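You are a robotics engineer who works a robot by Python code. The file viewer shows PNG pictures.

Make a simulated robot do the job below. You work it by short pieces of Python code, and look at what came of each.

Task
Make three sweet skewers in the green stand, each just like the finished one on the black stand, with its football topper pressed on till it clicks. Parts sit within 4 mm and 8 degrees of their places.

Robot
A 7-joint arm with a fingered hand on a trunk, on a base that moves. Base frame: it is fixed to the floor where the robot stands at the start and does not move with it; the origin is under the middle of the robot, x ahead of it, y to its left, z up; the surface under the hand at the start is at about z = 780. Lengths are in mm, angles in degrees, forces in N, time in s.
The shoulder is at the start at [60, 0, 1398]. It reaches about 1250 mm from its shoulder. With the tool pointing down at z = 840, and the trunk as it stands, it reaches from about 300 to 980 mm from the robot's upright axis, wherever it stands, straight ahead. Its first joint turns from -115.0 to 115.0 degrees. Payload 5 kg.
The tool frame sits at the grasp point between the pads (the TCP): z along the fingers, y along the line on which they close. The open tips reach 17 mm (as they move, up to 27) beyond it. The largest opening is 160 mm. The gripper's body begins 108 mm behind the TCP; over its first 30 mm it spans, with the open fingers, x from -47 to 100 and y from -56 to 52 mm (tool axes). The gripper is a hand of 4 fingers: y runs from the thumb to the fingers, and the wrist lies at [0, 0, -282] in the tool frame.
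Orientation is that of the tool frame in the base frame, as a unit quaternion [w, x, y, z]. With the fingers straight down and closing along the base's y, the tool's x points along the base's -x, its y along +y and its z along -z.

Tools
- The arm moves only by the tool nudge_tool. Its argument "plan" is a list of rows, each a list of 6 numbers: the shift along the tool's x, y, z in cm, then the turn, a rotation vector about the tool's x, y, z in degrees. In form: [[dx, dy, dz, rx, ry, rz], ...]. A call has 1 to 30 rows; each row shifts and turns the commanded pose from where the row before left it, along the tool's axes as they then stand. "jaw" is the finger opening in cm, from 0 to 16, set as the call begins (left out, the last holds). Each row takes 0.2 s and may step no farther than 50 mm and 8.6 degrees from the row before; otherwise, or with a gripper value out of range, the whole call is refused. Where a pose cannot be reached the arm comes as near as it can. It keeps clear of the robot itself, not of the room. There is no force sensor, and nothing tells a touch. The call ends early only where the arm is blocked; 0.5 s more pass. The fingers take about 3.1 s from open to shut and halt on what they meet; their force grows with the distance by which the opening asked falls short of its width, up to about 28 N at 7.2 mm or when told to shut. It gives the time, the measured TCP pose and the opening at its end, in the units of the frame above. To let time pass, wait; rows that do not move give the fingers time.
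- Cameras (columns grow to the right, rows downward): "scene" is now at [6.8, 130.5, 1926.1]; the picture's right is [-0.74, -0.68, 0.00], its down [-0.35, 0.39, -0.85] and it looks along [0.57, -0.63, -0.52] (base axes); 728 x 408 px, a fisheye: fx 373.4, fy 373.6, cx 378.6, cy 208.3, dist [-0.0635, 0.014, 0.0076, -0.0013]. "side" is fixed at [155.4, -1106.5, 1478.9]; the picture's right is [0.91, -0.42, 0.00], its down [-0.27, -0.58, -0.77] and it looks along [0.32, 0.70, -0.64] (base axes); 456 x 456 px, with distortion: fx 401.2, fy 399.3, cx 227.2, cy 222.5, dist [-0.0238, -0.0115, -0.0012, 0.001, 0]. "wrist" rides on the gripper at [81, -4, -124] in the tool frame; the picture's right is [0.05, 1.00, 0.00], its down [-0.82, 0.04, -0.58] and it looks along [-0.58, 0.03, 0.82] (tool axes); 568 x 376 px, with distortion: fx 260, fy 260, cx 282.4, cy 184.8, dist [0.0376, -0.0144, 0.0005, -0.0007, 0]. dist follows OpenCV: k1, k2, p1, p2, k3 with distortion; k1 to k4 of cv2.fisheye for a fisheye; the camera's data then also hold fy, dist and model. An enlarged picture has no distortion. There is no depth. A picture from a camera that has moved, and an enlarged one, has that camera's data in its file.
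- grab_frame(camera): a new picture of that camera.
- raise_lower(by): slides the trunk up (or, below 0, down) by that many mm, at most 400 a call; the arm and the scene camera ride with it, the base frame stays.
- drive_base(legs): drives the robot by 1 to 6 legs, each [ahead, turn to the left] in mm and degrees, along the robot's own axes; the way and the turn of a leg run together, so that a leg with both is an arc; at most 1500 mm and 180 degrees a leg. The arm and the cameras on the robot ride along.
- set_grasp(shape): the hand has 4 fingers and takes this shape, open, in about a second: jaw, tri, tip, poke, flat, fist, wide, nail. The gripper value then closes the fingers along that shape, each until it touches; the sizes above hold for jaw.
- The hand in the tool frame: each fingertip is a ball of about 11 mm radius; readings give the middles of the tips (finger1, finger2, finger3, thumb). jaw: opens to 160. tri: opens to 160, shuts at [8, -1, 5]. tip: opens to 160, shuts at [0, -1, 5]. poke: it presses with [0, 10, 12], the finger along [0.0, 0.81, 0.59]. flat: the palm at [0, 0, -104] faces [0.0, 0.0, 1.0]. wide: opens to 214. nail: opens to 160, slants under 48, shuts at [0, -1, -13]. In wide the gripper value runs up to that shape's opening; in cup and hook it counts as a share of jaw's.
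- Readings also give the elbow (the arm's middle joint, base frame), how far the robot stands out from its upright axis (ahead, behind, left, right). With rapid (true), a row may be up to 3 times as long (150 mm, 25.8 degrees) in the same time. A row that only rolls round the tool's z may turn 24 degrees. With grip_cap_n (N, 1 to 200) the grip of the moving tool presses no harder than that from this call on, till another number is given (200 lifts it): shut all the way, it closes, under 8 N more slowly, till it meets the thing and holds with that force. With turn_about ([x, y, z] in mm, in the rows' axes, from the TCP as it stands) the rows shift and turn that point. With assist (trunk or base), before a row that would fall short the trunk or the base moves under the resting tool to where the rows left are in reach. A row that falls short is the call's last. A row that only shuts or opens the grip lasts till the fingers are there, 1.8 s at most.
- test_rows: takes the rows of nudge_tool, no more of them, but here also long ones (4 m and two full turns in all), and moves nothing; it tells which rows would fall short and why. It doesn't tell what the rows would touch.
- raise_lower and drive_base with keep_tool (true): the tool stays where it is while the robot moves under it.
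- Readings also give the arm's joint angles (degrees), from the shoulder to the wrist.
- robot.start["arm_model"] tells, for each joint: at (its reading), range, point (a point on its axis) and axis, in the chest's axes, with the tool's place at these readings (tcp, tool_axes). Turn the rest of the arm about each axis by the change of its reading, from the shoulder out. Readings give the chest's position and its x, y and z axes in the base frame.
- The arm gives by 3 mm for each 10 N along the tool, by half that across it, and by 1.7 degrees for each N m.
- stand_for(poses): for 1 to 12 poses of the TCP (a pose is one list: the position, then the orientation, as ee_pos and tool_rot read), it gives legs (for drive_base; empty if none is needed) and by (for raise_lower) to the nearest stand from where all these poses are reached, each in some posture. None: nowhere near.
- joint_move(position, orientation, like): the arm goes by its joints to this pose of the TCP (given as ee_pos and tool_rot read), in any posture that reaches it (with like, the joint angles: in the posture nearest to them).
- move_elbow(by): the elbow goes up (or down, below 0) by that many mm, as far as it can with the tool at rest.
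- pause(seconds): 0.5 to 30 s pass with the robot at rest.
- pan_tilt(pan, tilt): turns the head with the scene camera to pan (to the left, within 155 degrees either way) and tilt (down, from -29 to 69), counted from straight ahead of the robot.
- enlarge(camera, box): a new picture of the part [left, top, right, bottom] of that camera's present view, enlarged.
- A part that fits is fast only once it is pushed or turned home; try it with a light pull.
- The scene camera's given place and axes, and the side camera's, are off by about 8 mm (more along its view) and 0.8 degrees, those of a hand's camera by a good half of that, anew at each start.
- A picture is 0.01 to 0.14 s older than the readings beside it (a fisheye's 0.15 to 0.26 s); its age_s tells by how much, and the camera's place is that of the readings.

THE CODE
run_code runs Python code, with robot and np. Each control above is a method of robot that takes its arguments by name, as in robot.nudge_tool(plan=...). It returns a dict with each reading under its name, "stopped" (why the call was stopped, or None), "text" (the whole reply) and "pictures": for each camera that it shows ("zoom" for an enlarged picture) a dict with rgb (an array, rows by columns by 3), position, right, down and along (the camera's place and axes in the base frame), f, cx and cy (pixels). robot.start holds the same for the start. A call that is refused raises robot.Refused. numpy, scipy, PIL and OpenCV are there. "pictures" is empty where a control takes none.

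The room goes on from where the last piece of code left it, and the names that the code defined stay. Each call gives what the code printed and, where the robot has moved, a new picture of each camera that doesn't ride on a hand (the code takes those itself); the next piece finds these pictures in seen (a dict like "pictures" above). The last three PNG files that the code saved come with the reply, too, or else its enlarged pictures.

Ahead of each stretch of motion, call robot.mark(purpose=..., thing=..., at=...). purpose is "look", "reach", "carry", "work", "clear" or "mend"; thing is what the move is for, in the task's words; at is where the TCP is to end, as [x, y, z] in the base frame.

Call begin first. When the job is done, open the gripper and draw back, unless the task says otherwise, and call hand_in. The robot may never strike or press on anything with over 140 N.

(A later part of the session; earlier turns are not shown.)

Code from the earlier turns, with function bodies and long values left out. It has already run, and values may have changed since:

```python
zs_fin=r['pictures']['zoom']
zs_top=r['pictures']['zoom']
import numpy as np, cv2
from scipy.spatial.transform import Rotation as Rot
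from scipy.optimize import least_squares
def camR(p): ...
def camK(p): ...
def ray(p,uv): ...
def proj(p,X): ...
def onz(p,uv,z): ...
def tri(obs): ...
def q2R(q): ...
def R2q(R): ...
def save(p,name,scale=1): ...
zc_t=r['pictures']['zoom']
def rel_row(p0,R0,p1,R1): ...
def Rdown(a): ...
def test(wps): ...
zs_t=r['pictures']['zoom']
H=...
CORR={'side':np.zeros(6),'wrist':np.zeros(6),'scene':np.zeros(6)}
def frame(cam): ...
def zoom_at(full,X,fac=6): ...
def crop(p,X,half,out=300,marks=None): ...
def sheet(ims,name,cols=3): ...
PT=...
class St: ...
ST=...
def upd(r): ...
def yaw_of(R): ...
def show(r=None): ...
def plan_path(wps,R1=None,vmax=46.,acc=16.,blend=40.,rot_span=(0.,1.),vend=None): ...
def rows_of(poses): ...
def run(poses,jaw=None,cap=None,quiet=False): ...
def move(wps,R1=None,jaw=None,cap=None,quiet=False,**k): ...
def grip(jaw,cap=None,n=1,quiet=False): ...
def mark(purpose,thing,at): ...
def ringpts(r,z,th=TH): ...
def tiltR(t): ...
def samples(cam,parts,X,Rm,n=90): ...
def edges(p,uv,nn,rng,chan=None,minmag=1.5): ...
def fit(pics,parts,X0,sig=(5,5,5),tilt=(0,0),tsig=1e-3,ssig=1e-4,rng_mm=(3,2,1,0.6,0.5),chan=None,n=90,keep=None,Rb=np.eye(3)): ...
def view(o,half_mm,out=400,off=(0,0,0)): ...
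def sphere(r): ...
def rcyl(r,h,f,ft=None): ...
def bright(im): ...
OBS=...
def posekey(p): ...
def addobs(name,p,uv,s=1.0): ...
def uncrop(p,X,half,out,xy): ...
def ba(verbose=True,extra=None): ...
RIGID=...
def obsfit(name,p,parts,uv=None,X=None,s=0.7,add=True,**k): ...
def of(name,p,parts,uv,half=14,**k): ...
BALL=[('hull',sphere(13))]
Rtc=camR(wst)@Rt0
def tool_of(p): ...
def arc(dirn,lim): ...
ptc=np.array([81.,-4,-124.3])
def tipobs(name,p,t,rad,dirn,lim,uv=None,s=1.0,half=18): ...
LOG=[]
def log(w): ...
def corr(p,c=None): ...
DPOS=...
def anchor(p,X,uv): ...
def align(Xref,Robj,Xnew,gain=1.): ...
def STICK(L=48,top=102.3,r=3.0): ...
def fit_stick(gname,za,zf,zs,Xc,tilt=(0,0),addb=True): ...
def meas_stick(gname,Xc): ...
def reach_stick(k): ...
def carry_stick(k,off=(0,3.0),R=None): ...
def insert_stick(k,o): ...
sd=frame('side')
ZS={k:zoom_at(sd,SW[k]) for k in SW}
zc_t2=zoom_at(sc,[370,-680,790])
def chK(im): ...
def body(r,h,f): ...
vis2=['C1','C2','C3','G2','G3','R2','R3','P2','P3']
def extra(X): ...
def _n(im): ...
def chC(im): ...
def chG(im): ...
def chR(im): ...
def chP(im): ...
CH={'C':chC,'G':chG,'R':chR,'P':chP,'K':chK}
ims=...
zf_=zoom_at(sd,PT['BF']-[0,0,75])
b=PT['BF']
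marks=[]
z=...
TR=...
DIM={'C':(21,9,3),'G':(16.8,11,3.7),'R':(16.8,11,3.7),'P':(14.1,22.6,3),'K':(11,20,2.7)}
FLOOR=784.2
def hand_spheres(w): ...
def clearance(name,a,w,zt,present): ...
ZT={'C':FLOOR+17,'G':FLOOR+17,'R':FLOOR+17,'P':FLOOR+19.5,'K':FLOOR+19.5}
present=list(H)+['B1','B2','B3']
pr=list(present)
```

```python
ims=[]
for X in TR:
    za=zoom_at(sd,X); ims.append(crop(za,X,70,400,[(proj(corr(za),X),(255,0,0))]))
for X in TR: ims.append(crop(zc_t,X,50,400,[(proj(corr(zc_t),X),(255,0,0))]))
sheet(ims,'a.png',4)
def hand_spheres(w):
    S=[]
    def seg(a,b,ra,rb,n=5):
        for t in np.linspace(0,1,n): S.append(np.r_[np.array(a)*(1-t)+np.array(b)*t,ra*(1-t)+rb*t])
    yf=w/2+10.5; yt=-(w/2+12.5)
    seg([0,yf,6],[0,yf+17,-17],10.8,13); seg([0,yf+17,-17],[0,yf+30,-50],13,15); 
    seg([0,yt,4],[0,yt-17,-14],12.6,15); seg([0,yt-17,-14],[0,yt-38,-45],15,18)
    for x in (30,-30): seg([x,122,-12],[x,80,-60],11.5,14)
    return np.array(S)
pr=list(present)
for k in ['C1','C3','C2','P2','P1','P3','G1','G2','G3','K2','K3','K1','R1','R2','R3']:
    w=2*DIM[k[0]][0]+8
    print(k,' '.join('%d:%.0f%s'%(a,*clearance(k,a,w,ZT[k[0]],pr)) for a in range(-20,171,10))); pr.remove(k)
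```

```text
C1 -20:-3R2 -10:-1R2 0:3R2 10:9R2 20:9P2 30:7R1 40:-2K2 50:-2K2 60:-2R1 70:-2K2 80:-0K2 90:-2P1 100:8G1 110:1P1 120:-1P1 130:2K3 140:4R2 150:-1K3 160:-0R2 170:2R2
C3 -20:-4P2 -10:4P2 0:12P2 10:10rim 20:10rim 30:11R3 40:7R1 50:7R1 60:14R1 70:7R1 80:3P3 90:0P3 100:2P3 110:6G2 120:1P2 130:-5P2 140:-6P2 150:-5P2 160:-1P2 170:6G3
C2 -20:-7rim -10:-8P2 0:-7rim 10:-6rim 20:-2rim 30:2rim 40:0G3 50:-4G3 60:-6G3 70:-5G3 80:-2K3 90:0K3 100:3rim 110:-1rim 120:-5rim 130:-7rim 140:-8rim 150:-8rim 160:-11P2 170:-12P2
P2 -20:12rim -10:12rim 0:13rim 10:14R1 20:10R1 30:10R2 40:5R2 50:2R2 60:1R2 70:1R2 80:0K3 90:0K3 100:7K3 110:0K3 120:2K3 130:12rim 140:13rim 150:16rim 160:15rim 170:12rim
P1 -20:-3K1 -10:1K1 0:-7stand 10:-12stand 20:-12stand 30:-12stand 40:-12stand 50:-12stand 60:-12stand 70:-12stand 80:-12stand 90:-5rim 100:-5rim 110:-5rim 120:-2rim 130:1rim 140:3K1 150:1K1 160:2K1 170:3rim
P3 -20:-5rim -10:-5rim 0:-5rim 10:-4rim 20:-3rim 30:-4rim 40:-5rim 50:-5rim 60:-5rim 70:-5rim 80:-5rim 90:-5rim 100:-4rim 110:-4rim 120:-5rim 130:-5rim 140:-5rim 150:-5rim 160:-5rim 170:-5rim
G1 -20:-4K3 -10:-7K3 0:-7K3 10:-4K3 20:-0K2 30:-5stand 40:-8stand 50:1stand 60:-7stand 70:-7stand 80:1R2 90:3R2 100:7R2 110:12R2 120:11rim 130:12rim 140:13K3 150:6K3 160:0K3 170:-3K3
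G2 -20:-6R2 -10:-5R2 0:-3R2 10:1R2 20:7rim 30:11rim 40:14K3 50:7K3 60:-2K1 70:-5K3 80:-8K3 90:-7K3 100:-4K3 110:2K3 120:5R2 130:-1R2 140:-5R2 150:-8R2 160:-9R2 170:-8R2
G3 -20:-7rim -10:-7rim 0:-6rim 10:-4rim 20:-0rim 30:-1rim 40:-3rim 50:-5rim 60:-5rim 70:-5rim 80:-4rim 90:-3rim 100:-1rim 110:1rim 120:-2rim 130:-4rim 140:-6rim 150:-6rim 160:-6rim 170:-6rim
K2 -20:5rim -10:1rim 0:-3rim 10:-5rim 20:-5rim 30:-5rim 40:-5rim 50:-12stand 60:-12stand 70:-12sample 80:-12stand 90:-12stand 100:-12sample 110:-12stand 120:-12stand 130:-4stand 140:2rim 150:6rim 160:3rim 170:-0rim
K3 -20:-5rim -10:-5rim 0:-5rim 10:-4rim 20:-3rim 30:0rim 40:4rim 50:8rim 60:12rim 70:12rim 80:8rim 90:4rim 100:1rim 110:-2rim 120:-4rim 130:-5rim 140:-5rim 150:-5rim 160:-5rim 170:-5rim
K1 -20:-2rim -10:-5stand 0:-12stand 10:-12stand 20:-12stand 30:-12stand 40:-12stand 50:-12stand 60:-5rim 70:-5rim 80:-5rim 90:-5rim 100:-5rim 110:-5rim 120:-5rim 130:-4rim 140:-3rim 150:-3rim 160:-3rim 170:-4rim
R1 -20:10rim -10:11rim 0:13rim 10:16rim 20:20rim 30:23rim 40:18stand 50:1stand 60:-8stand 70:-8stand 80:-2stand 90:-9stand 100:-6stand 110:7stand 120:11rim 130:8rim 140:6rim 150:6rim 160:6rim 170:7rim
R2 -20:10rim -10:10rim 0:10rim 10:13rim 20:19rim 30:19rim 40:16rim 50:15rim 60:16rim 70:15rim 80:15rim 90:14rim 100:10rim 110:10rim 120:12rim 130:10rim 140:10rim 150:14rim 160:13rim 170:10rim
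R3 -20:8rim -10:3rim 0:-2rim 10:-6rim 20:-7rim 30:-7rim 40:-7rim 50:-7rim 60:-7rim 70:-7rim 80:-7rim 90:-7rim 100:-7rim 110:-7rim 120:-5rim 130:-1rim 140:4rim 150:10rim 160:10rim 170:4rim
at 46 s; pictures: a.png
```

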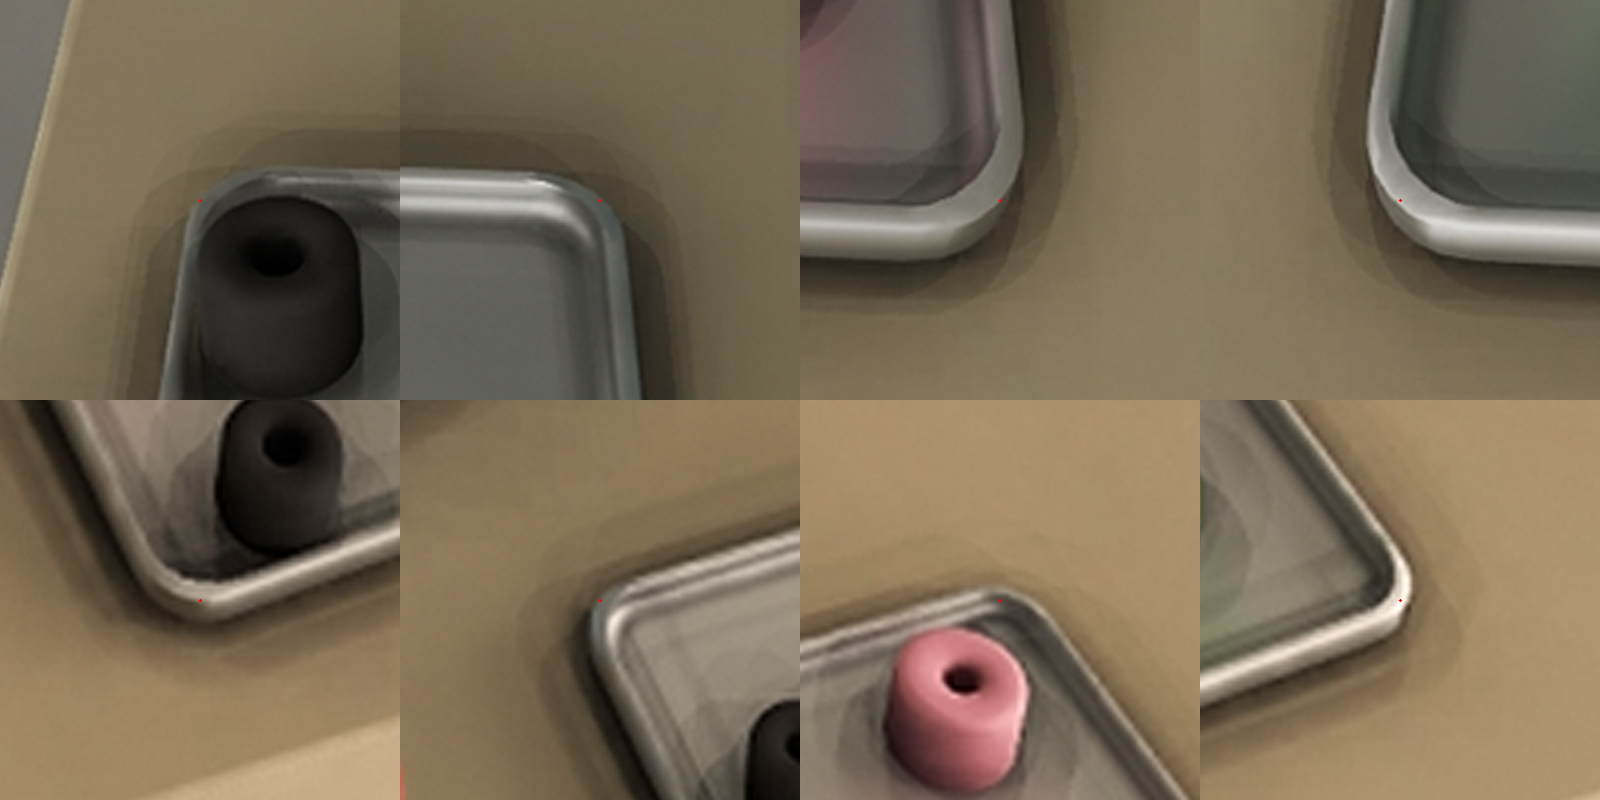

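```python
def full_spheres(w,held=None):
    S=[hand_spheres(w)]
    S.append([[x,y,-128,24] for x in (-28,0,28) for y in (-34,0,32)]+[[85,-4,-126,20],[-50,0,-140,16],[0,-62,-55,20],[0,58,-60,16],[30,55,-85,14],[-30,55,-85,14]])
    if held is not None:
        S.append([[x,y,3,12] for x in (30,-30) for y in (95,108)])
    return np.vstack(S)
def check_path(poses,w,skip=(),held=None,tops=None):
    S=full_spheres(w,held); best={}
    obst=[('sample',PT['BF'][:2],21,972),('bstand',PT['BF'][:2],58,830)]
    for k in (1,2,3):
        if k not in skip: obst+=[('stick%d'%k,PT['g%d'%k][:2],7,(tops or TOPS)[k]),('stack%d'%k,PT['g%d'%k][:2],24,STACK[k])]
    pr=(ST.cp,ST.cR)
    for p,R in poses:
        for f in (0.25,0.5,0.75,1):
            q=pr[0]+(p-pr[0])*f; C=q+S[:,:3]@R.T; rad=S[:,3]
            if held is not None: C=np.vstack([C,q+[0,0,-held[1]+held[0]*0.5]]); rad=np.r_[rad,held[0]*1.1]
            for k,c,r,top in obst:
                d=(np.hypot(np.maximum(np.linalg.norm(C[:,:2]-c,axis=1)-r,0),np.maximum(C[:,2]-top,0))-rad).min()
                best[k]=min(best.get(k,1e9),round(d))
        pr=(p,R)
    return best
TOPS={1:945,2:945,3:945}; STACK={1:843,2:843,3:843}
name='C3'; a=60; X=PT[name]; hov=np.r_[X[:2],ZT['C']+40]
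p0=ST.cp.copy(); u=(X[:2]-p0[:2])/np.linalg.norm(X[:2]-p0[:2])
poses=plan_path([np.r_[p0[:2],1015],np.r_[X[:2]-u*110,1015],np.r_[X[:2],hov[2]+60],hov],Rdown(a),blend=[45,130,50],vmax=48,acc=14,vend=10,rot_span=(0.2,0.85))
print(len(poses),check_path(poses,50,skip=(3,)))
print(robot.test_rows(plan=rows_of(poses))['text'])
```

```text
26 {'sample': 26, 'bstand': 133, 'stick1': 56, 'stack1': 109, 'stick2': 50, 'stack2': 46}
every row is in reach
fingertips at the last pose, as now bent (base frame): [[422.0, -646.0, 835.0], [404.0, -738.0, 832.0], [472.0, -679.0, 833.0], [392.0, -759.0, 835.0]]
at 46 s; pictures: scene, side
```

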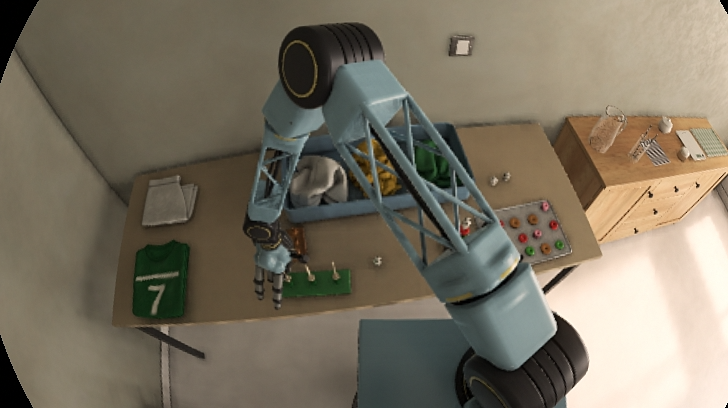

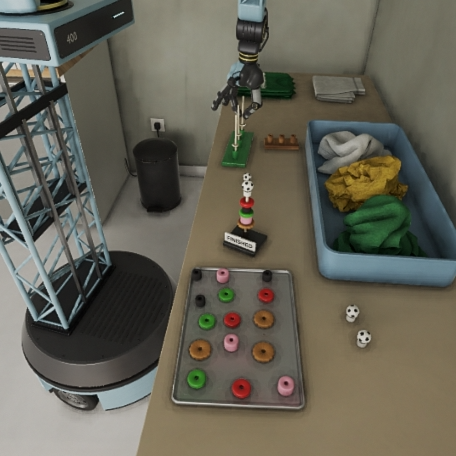

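```python
mark('clear','skewer stick 3',ST.cp+[0,0,100])
grip(22,cap=200)
mark('reach','cookie',hov)
run(poses,jaw=50)
w=frame('wrist'); log(w); tp,tR=tool_of(w); print(tp-ST.cp); save(w,'a.png',2)
sd=frame('side'); sc=frame('scene')
zs=zoom_at(sd,X+[0,0,30],4); save(zs,'b.png',2)
zc=zoom_at(sc,PT['g2']+[0,0,60]); save(zc,'c.png',1)
```

```text
t 47.4 ee [743.1  61.9 881.3] err [-0.48 -2.46 -1.98] rot err [-0.03 -0.23  0.15] yaw 120.1 w 23.2 stop None
   tips [[29.3, 120.5, -9.9], [0.5, 21.6, 5.7], [-29.9, 123.4, -14.1], [0.5, -24.1, 3.6]] j [-34.1, 64.0, 21.4, 106.1, -49.0, 20.7, -67.9] chest [120.1, -42.8, 1396.6]
t 53.6 ee [ 397.8 -746.4  838. ] err [ 0.32 -1.85 -3.2 ] rot err [-0.31 -0.27  0.09] yaw 60.1 w 49.6 stop None
   tips [[30.1, 125.4, -14.5], [-0.1, 35.3, 6.0], [-30.2, 123.8, -15.5], [0.8, -38.2, 4.3]] j [44.2, 72.0, 18.1, 87.1, -39.7, 27.1, -101.8] chest [121.1, -42.2, 1398.6]
[ 0.26 -2.67 -3.28]
at 54 s; pictures: scene, side, a.png, b.png, c.png
```

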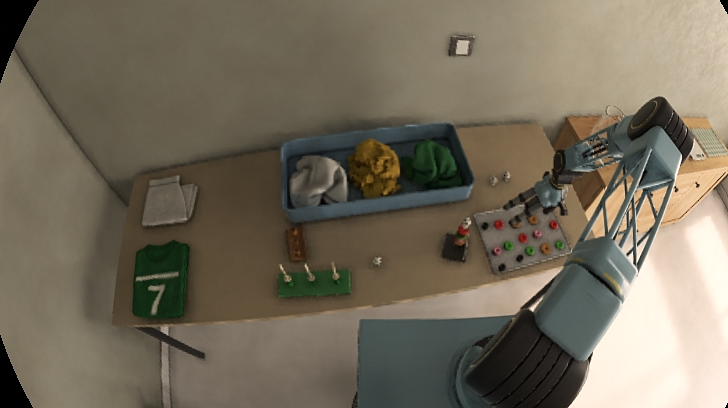

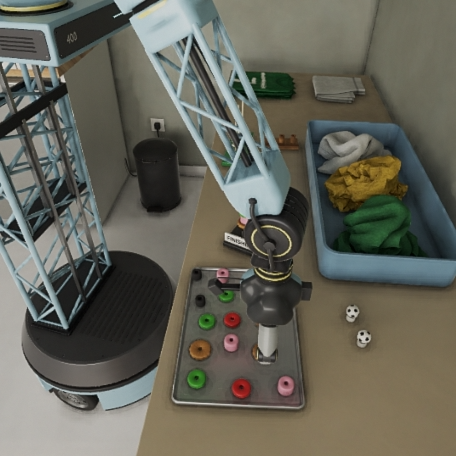

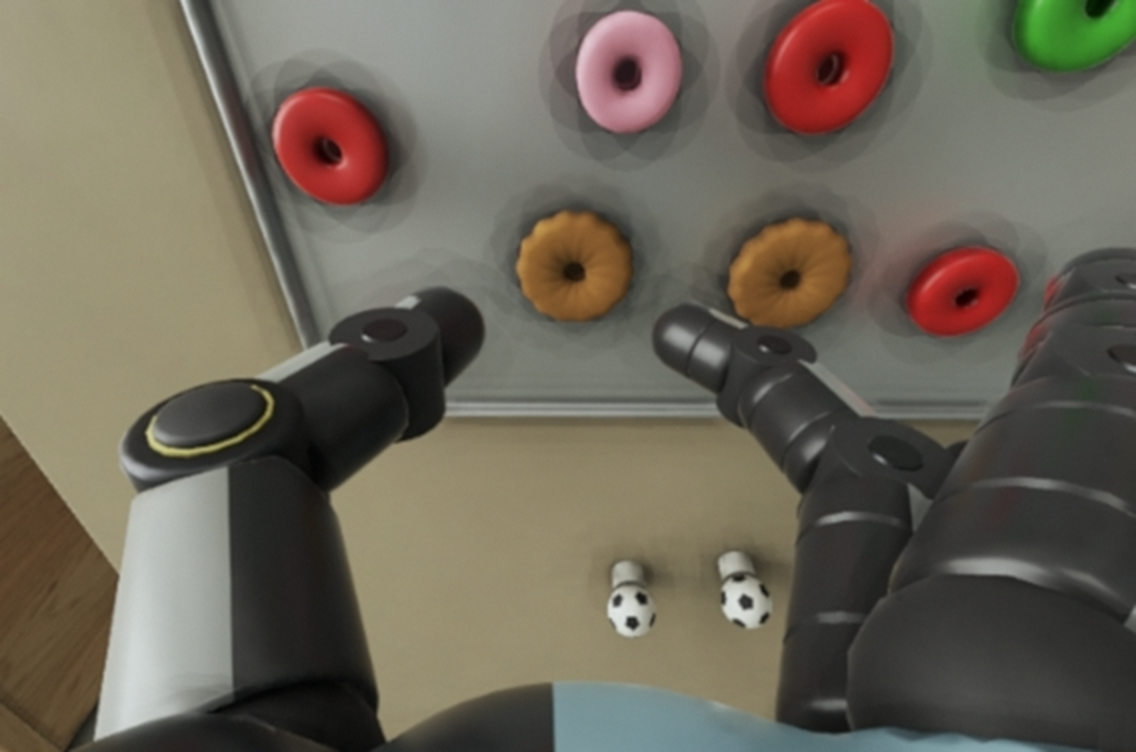

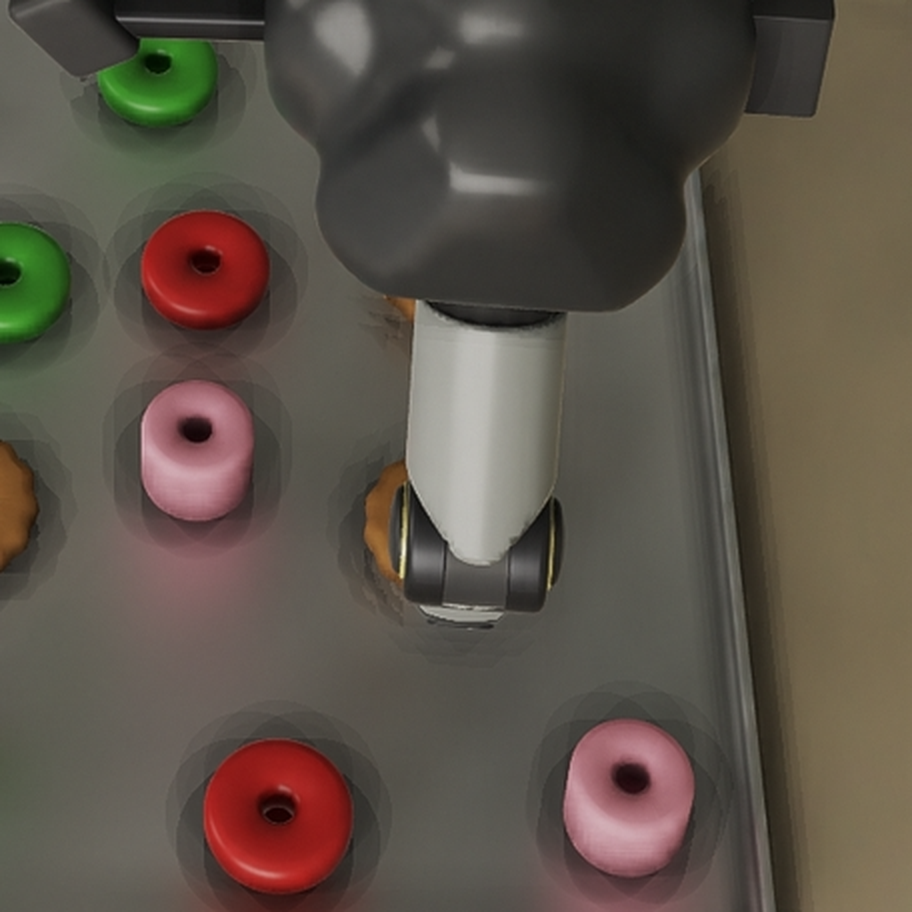

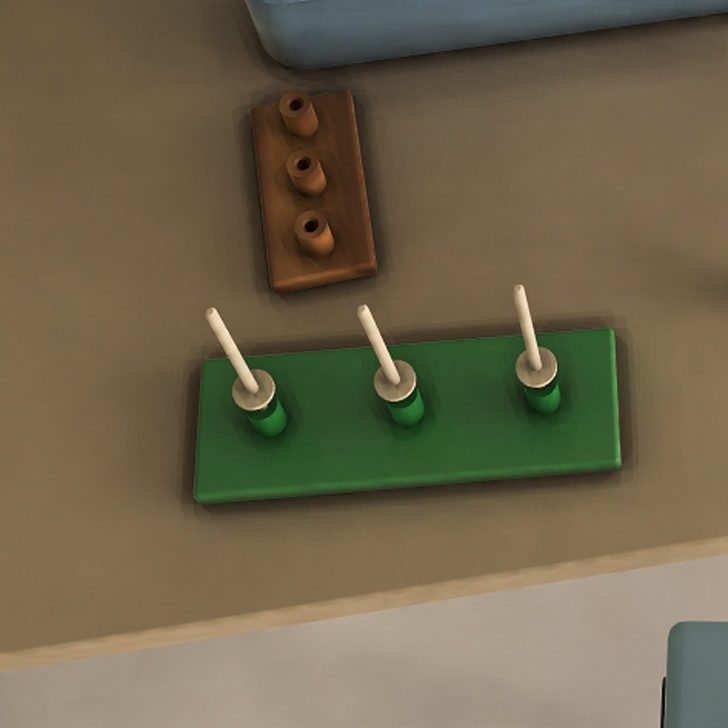

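```python
ims=[]; WZ={}
for k in ['C3','C1','P2','R2','R3','R1','B2','B3']:
    z=zoom_at(w,PT[k],4); WZ[k]=z
    if k[0]=='B': o=obsfit(k,z,BALL,rng_mm=(4,3,2,1,.6),s=1)
    else: o=obsfit(k,z,body(*DIM[k[0]]),chan=CH[k[0]],rng_mm=(4,3,2,1,.6),s=1.2)
    print(k,o.X-PT[k],o.scale,o.stat); ims+=view(o,28,380)
sheet(ims,'a.png',4)
nOBS=len(OBS)
ba(verbose=False,extra=extra)
for k in ['C3','C1','P2','R2','K1','g1','g2','g3','B1']: print(k,PT[k])
def pnp(p,names=None):
    """true pose of this wrist picture from its stored observations and the solved points"""
    ob=[o for o in OBS if posekey(o[1])==posekey(p) and o[0] not in RIGID]
    def res(x):
        out=[x/[.7,.7,.6,.12,.12,.12]]
        for n,q,uv,s in ob: out.append((proj(corr(q,CORR['wrist']+x),PT[n])-uv)/s)
        return np.concatenate(out)
    x=least_squares(res,np.zeros(6)).x
    Rg=camR(p); Rn=Rot.from_rotvec(np.radians(x[3:])).as_matrix()@Rg
    q=dict(position=np.array(p['position'])+Rg.T@x[:3],right=Rn[0],down=Rn[1],along=Rn[2])
    return tool_of(q)
tp,tR=pnp(w); print('true tool',tp,tp-ST.cp,np.degrees(Rot.from_matrix(tR@ST.cR.T).as_rotvec()),'cookie in tool',tR.T@(PT['C3']-tp))
```

```text
C3 [ 0.78 -0.03 -0.49] 1.001681027575913 [(28, 90, 0.51)]
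C1 [ 1.31  0.51 -1.24] 1.0049059565884508 [(35, 90, 0.63)]
P2 [ 0.97  0.23 -2.87] 1.0216430330111161 [(90, 90, 0.36)]
R2 [ 0.18 -0.22  0.59] 1.0020470011648241 [(66, 90, 0.44)]
R3 [0.56 0.32 1.08] 0.9970005913621389 [(63, 90, 0.57)]
R1 [-0.13 -0.03  1.06] 0.9933138209924546 [(82, 90, 0.4)]
B2 [-6.73  0.84  1.75] 0.8839985686325192 [(38, 90, 0.53)]
B3 [-1.11  0.36  1.19] 0.903623730244024 [(49, 90, 0.39)]
scene [-3.06  2.08  1.17 -0.09 -0.22  0.65] +- [2.28 2.22 1.6  0.12 0.11 0.09]
side [-0.61  1.1  -5.98  0.11  0.11  0.39] +- [1.71 1.43 1.48 0.06 0.08 0.08]
wrist [-0.31  2.75 -3.23 -0.25  0.18  0.12] +- [0.45 0.37 0.48 0.1  0.11 0.08]
rms 0.6238564984765036 bad [('B2', 'wrist', 107, array([1.4, 8.1]))]
C3 [ 397.99 -744.48  788.93]
C1 [ 436.   -675.85  788.93]
P2 [ 347.92 -703.89  795.61]
R2 [ 374.41 -651.61  789.94]
K1 [ 351.58 -504.97  794.13]
g1 [657.9  -62.   820.78]
g2 [699.82   0.16 820.83]
g3 [741.85  62.34 820.84]
B1 [ 633.   -200.83  805.24]
true tool [ 397.55 -747.24  838.04] [ 0.07 -2.69 -3.16] [-0.1  -0.59  0.3 ] cookie in tool [ 1.46  2.43 49.11]
at 54 s; pictures: a.png
```

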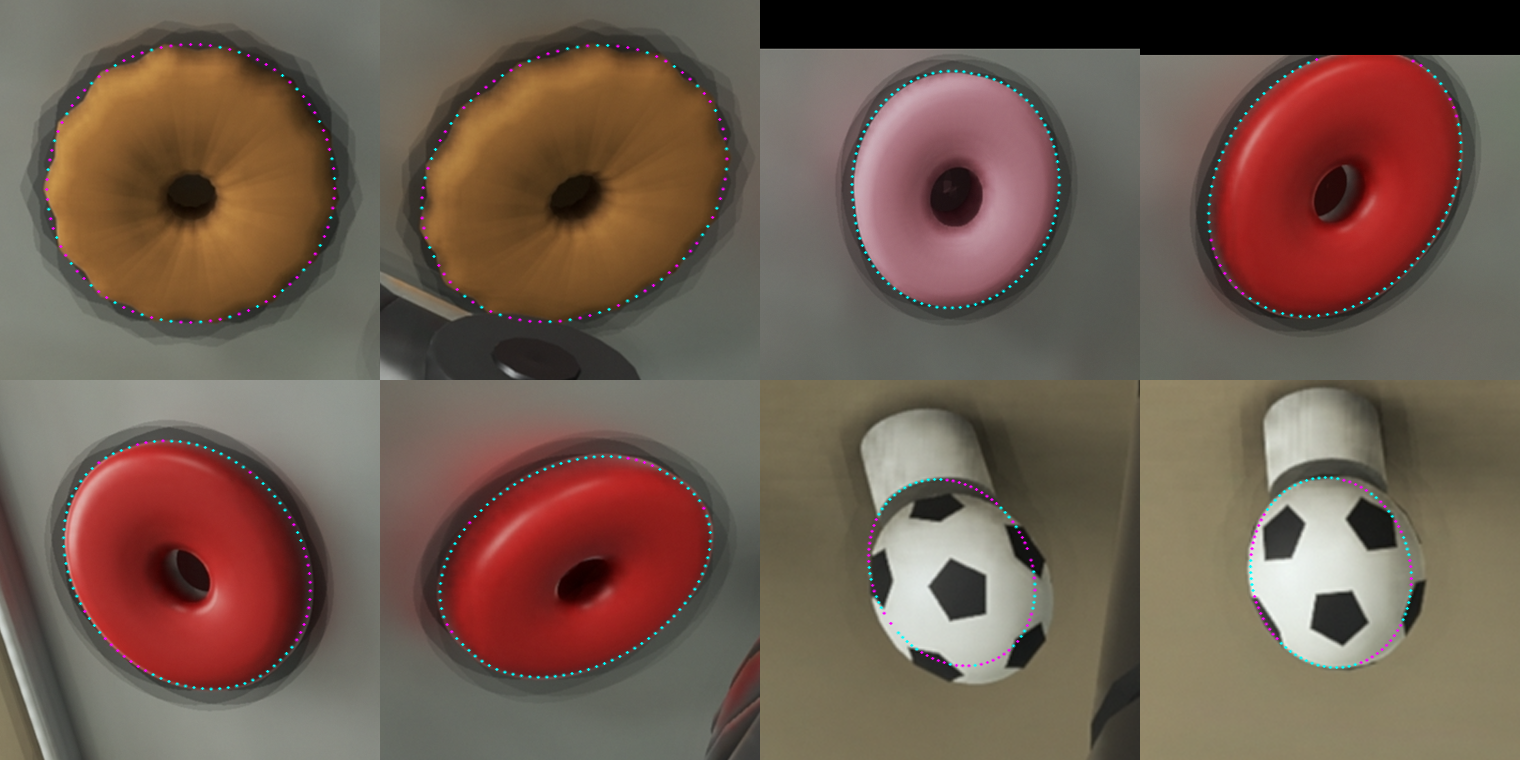

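```python
def chB(im): return -300*(im[...,0]*0.6+im[...,1]*0.4-im[...,2])/(im.sum(2)+25)
del OBS[-2:]
ims=[]
for k in ('B2','B3'):
    o=obsfit(k,WZ[k],BALL,rng_mm=(3,2,1,.6),s=1,chan=chB); print(k,o.X-PT[k],o.scale,o.stat); ims+=view(o,28,380)
sheet(ims,'a.png')
ba(verbose=False,extra=extra)
tp,tR=pnp(w); print('cookie in tool',tR.T@(PT['C3']-tp),PT['C3'],PT['g1'])
def resync(L):
    def res(x):
        out=[]
        for l in L:
            d=l[0]-ST.cp; pe=x[:3]+np.cross(np.radians(x[3:]),d)
            wt=3 if l is L[-1] else 1
            out+=[((l[2]+l[4])/2-l[0]-pe)/0.7*wt,(np.degrees(Rot.from_matrix(l[5]@l[1].T).as_rotvec())-x[3:])/0.15]
        return np.concatenate(out)
    x=least_squares(res,np.zeros(6)).x; print('resync',x); return x
x=resync(LOG)
ST.cp=ST.cp+x[:3]; ST.cR=Rot.from_rotvec(np.radians(x[3:])).as_matrix()@ST.cR; LOG_old=list(LOG); LOG=[]
print(ST.cp,tp)
```

```text
B2 [-0.19  0.79  0.62] 1.0056664786688208 [(47, 90, 0.23)]
B3 [-1.23  1.05  0.99] 0.9948685902716587 [(57, 90, 0.31)]
scene [-2.89  1.8   1.   -0.08 -0.21  0.66] +- [2.27 2.22 1.58 0.12 0.11 0.09]
side [-1.44  1.24 -5.78  0.1   0.06  0.43] +- [1.7  1.43 1.47 0.06 0.08 0.08]
wrist [-0.14  2.81 -3.22 -0.28  0.23  0.1 ] +- [0.44 0.36 0.48 0.1  0.11 0.08]
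rms 0.2470994954379189 bad []
cookie in tool [ 1.5   2.42 48.88] [ 397.84 -744.52  788.95] [657.9  -62.03 820.68]
resync [ 0.58 -1.86 -3.37  0.02 -0.24  0.1 ]
[ 398.07 -746.41  837.83] [ 397.65 -747.3   837.83]
at 54 s; pictures: a.png
```

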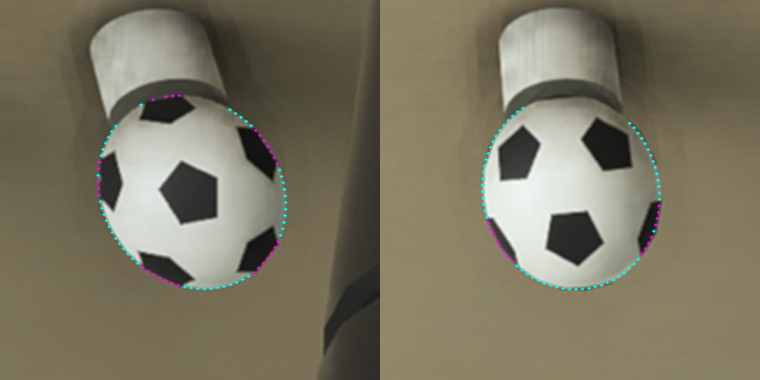

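```python
R1=Rdown(60); want=PT['C3']-R1@[0,-0.4,12.2]; tgt=ST.cp+(want-tp)
mark('reach','cookie',tgt)
move([np.r_[tgt[:2],tgt[2]+20],tgt],R1,blend=15,vmax=14,acc=6,vend=3,rot_span=(0,0.6))
def wrist_tool(p):
    """the same picture with its camera expressed in the tool frame"""
    q=dict(p); q['position']=ptc.copy(); q['right'],q['down'],q['along']=np.diag([1.,1,1])@Rtc@np.diag([-1.,1,-1]); q['position']=ptc*[-1,1,-1]
    return q   # frame: tool x and z flipped, so that z is up
def look_tray(name,others):
    w=frame('wrist'); log(w); ims=[]
    for k in [name]+others:
        z=zoom_at(w,PT[k],3.2 if k==name else 4)
        if k==name: z0=z
        o=obsfit(k,z,body(*DIM[k[0]]),chan=CH[k[0]],rng_mm=(3,2,1,.6),s=1.2); ims+=view(o,30,380)
    tp,tR=pnp(w); print('true-cmd',tp-ST.cp,'in tool',tR.T@(PT[name]-tp))
    save(z0,'a.png',2); sheet(ims,'b.png',4)
    return w,tp,tR
w,tp,tR=look_tray('C3',['P2','R2','R3'])
sd=frame('side'); save(zoom_at(sd,PT['C3']),'c.png',2)
```

```text
t 55.0 ee [ 399.4 -743.4  803. ] err [ 0.94 -0.12  1.85] rot err [-0.2  -0.3   0.34] yaw 60.3 w 50.1 stop None
   tips [[30.1, 125.4, -14.5], [-0.1, 35.3, 6.0], [-30.2, 123.8, -15.5], [0.8, -38.2, 4.3]] j [43.3, 75.4, 17.1, 84.8, -40.2, 25.8, -101.4] chest [121.0, -42.1, 1398.7]
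true-cmd [-0.18 -1.02  1.59] in tool [ 0.37 -0.42 13.79]
at 55 s; pictures: scene, side, a.png, b.png, c.png
```

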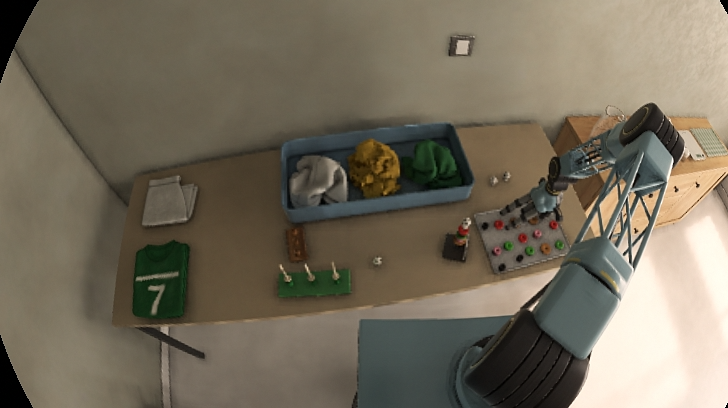

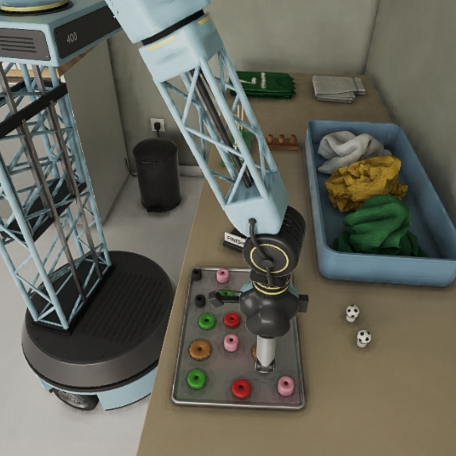

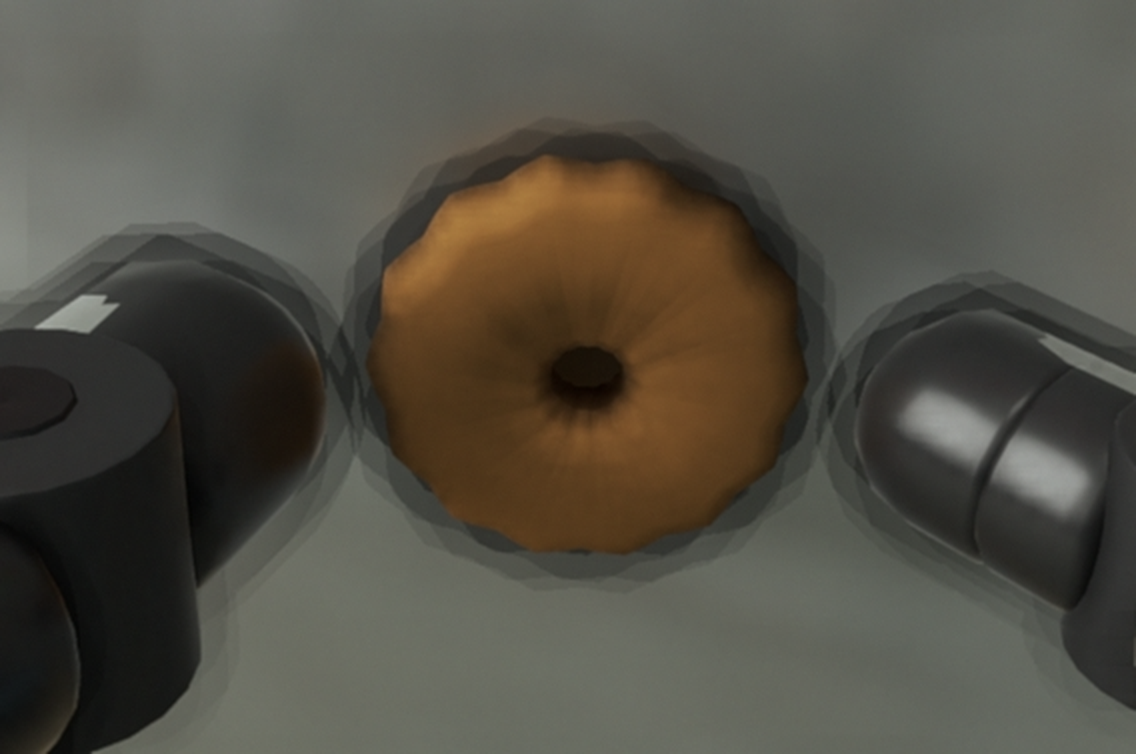

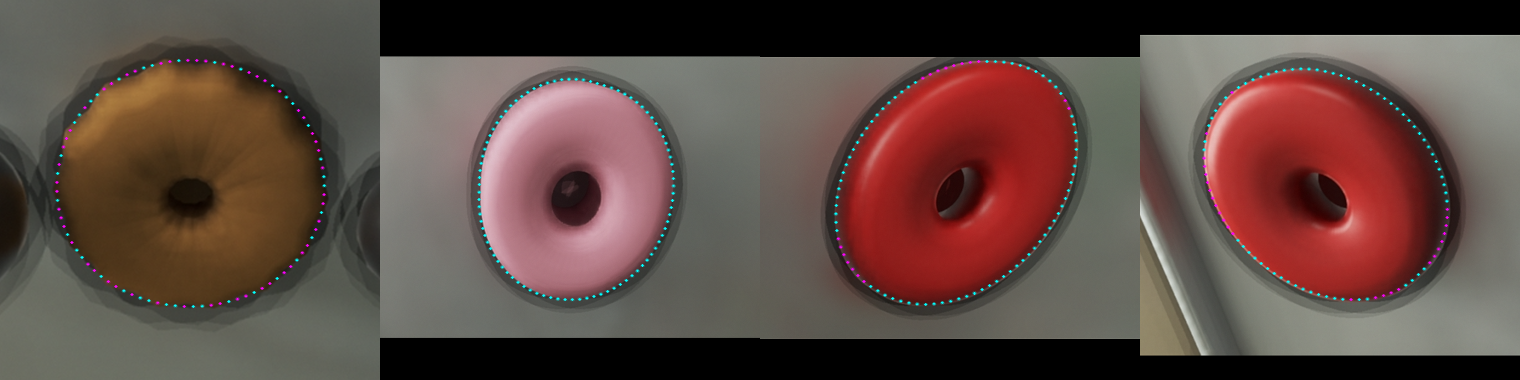

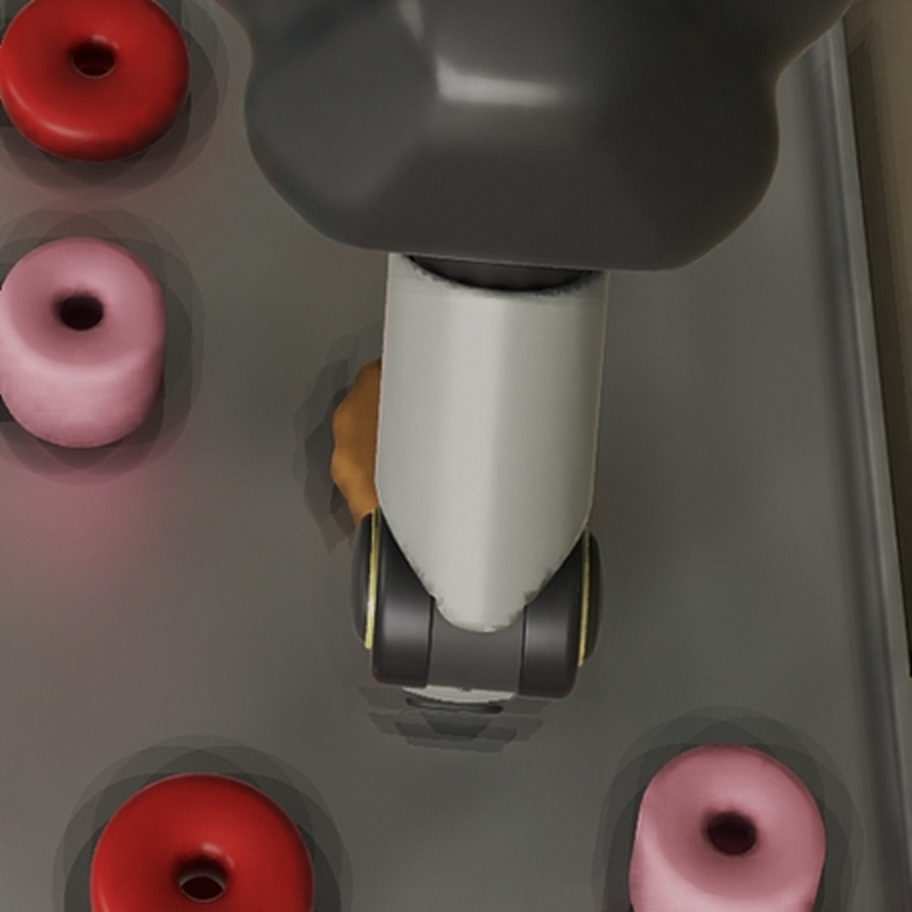

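```python
def tips_in(p,wd=50):
    tp,tR=tool_of(p); out=[]
    for t,rad,dirn,lim in (([0,wd/2+10.3,6],10.2,(-1,0.1),65),([0,-wd/2-13,4],12,(1,-0.2),55)):
        X=tp+tR@np.array(t,float); c=corr(p)
        o=fit([p],[('hull',sphere(rad))],X,sig=(3,3,3),ssig=0.001,keep=arc(dirn,lim),rng_mm=(2,1,.5,.4),n=200,chan=chK)
        uv=proj(c,o.X); d=ray(c,uv); n=tR[:,0]; Y=c['position']+d*((X-c['position'])@n)/(d@n)
        out.append((tR.T@(Y-tp),o.stat))
    return out
print(tips_in(WZ['C3'])); print(tips_in(WZ['C1']))
tp_,tR_=tool_of(w)
print(tips_in(zoom_at(w,tp_+tR_@[0,0,5],3)))
za=zoom_at(w,tp_+tR_@[0,-34,5],6); zb=zoom_at(w,tp_+tR_@[0,34,5],6)
sheet([za['rgb'],zb['rgb']],'a.png')
```

```text
[(array([ 0.  , 35.58,  6.16]), [(57, 200, 0.41)]), (array([ -0.  , -36.92,   3.38]), [(54, 200, 0.42)])]
[(array([ 0.  , 35.56,  6.  ]), [(69, 200, 0.39)]), (array([ -0., -38.,   4.]), [(0, 200, nan)])]
[(array([ 0.  , 38.14, 10.47]), [(32, 200, 0.54)]), (array([ -0.  , -36.99,   3.76]), [(53, 200, 0.23)])]
at 55 s; pictures: a.png
```

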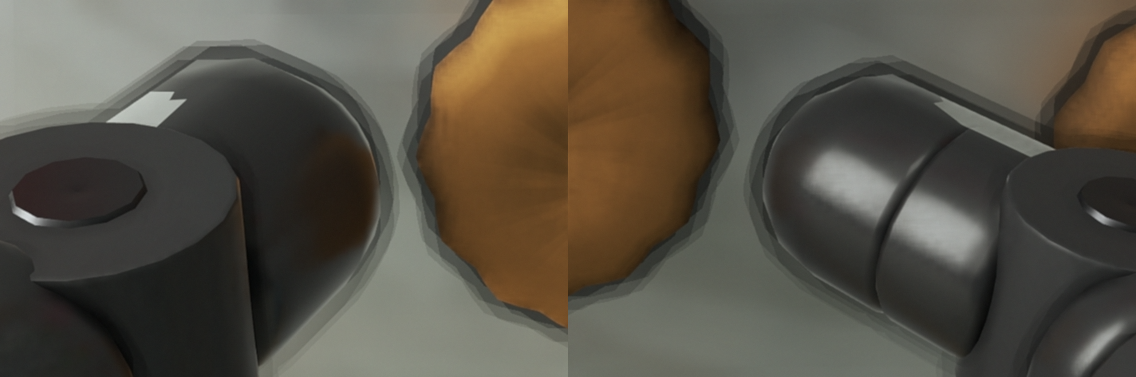

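```python
run([(ST.cp-[0,0,1.3]+ST.cR@[0.3,0,0],ST.cR)]*3,jaw=36.5)
w,tp,tR=look_tray('C3',['P2','R2','R3'])
```

```text
t 56.1 ee [ 400.5 -743.8  803.2] err [ 2.3  -0.67  3.35] rot err [-0.56 -0.32  0.34] yaw 60.3 w 33.4 stop None
   tips [[30.8, 113.5, -4.4], [-0.2, 18.9, 2.9], [-30.5, 114.1, -6.2], [-0.1, -23.5, 1.1]] j [43.1, 75.2, 16.9, 85.0, -40.3, 25.4, -101.1] chest [120.7, -43.0, 1397.9]
true-cmd [ 1.11 -0.92  3.3 ] in tool [ 1.16 -1.08 14.2 ]
at 56 s; pictures: scene, side, a.png, b.png
```

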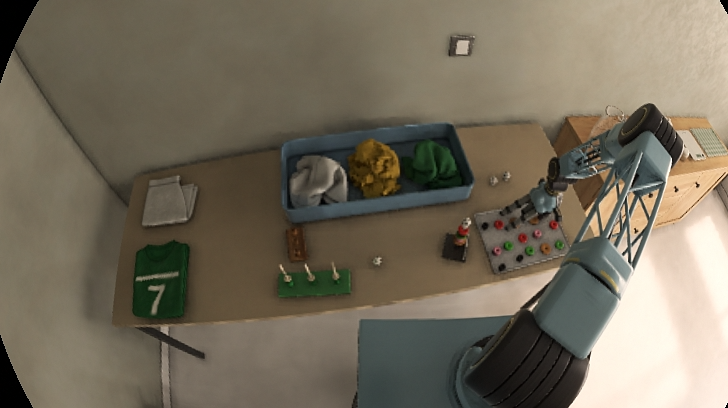

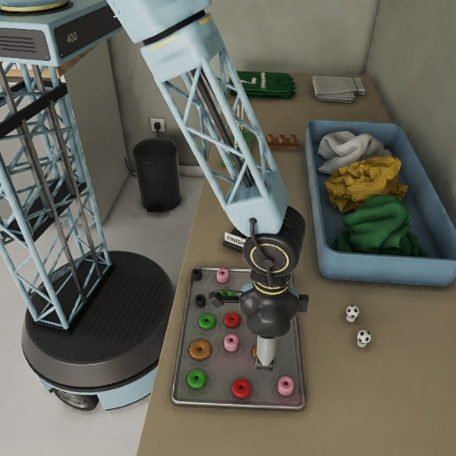

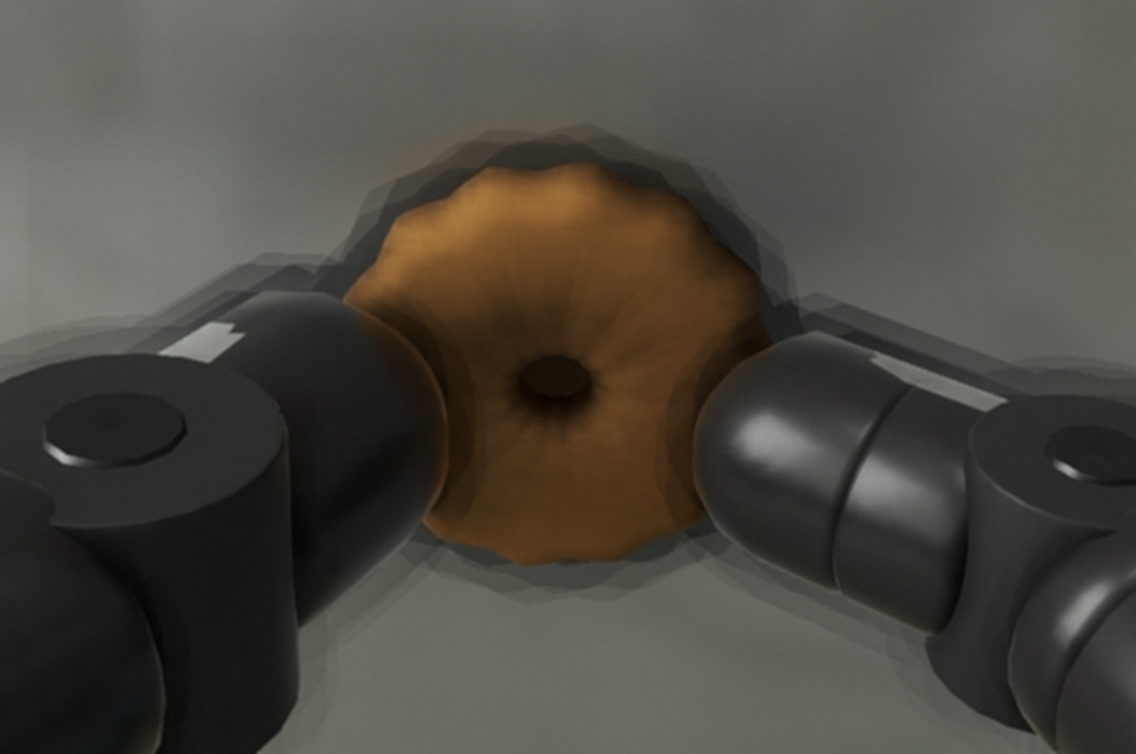

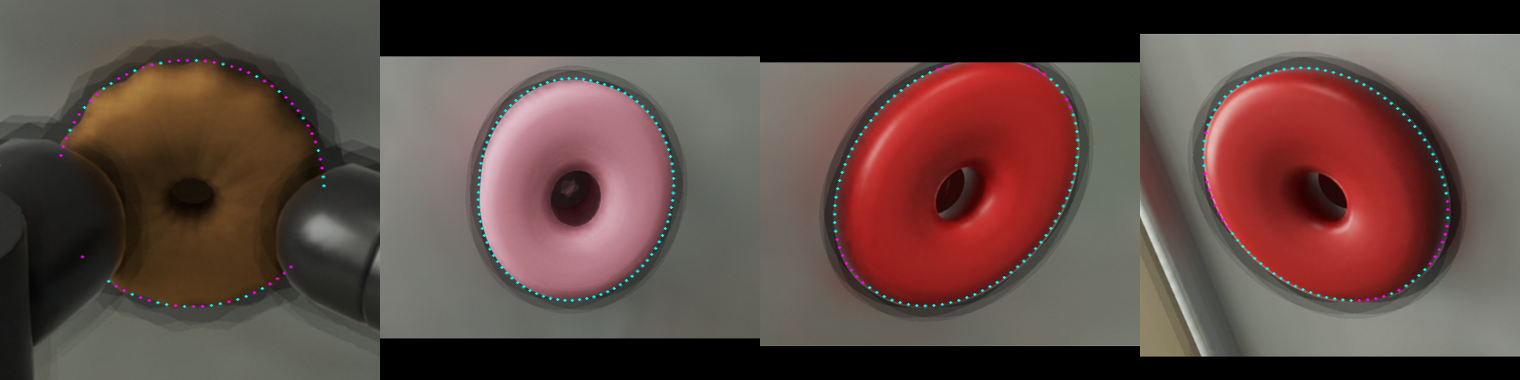

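```python
del OBS[-4:]; LOG.pop()
mark('mend','cookie',ST.cp+[0,0,34])
run([(ST.cp+[0,0,z],ST.cR) for z in (3,8,18,28,34)],jaw=52)
upd(robot.set_grasp(shape='nail')); show()
grip(48,n=1)
if ST.r['gripper_width']>52: grip(48,n=1)
w=frame('wrist'); log(w); save(w,'a.png',2)
tp_,tR_=tool_of(w); save(zoom_at(w,tp_+tR_@[0,0,0],2.5),'b.png',2)
sc=frame('scene'); save(zoom_at(sc,ST.p),'c.png',2)
```

```text
t 57.6 ee [ 400.5 -742.3  833.2] err [ 2.3   0.83 -0.65] rot err [-0.2 -0.3  0.2] yaw 60.2 w 52.2 stop None
   tips [[29.7, 124.4, -13.5], [0.3, 36.7, 6.0], [-29.8, 123.2, -12.8], [0.6, -38.9, 3.4]] j [43.8, 72.2, 17.8, 87.3, -39.8, 26.6, -101.4] chest [119.6, -43.4, 1397.0]
t 58.5 ee [ 400.5 -742.4  833.2] err [ 2.3   0.73 -0.65] rot err [-0.2 -0.3  0.2] yaw 60.2 w 160.0 stop None
   tips [[29.8, 123.9, -15.2], [0.0, 90.1, 7.2], [-30.1, 122.4, -12.4], [-0.2, -88.4, 6.0]] j [43.8, 72.2, 17.8, 87.3, -39.8, 26.6, -101.4] chest [119.6, -43.3, 1397.0]
t 61.4 ee [ 400.4 -742.4  833.2] err [ 2.2   0.73 -0.65] rot err [-0.2 -0.3  0.2] yaw 60.2 w 48.8 stop None
   tips [[30.4, 125.5, -14.8], [1.0, 34.3, -11.6], [-29.8, 122.6, -12.8], [-0.4, -36.6, -12.4]] j [43.8, 72.2, 17.8, 87.3, -39.8, 26.6, -101.4] chest [119.6, -43.3, 1397.0]
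at 61 s; pictures: scene, side, a.png, b.png, c.png
```

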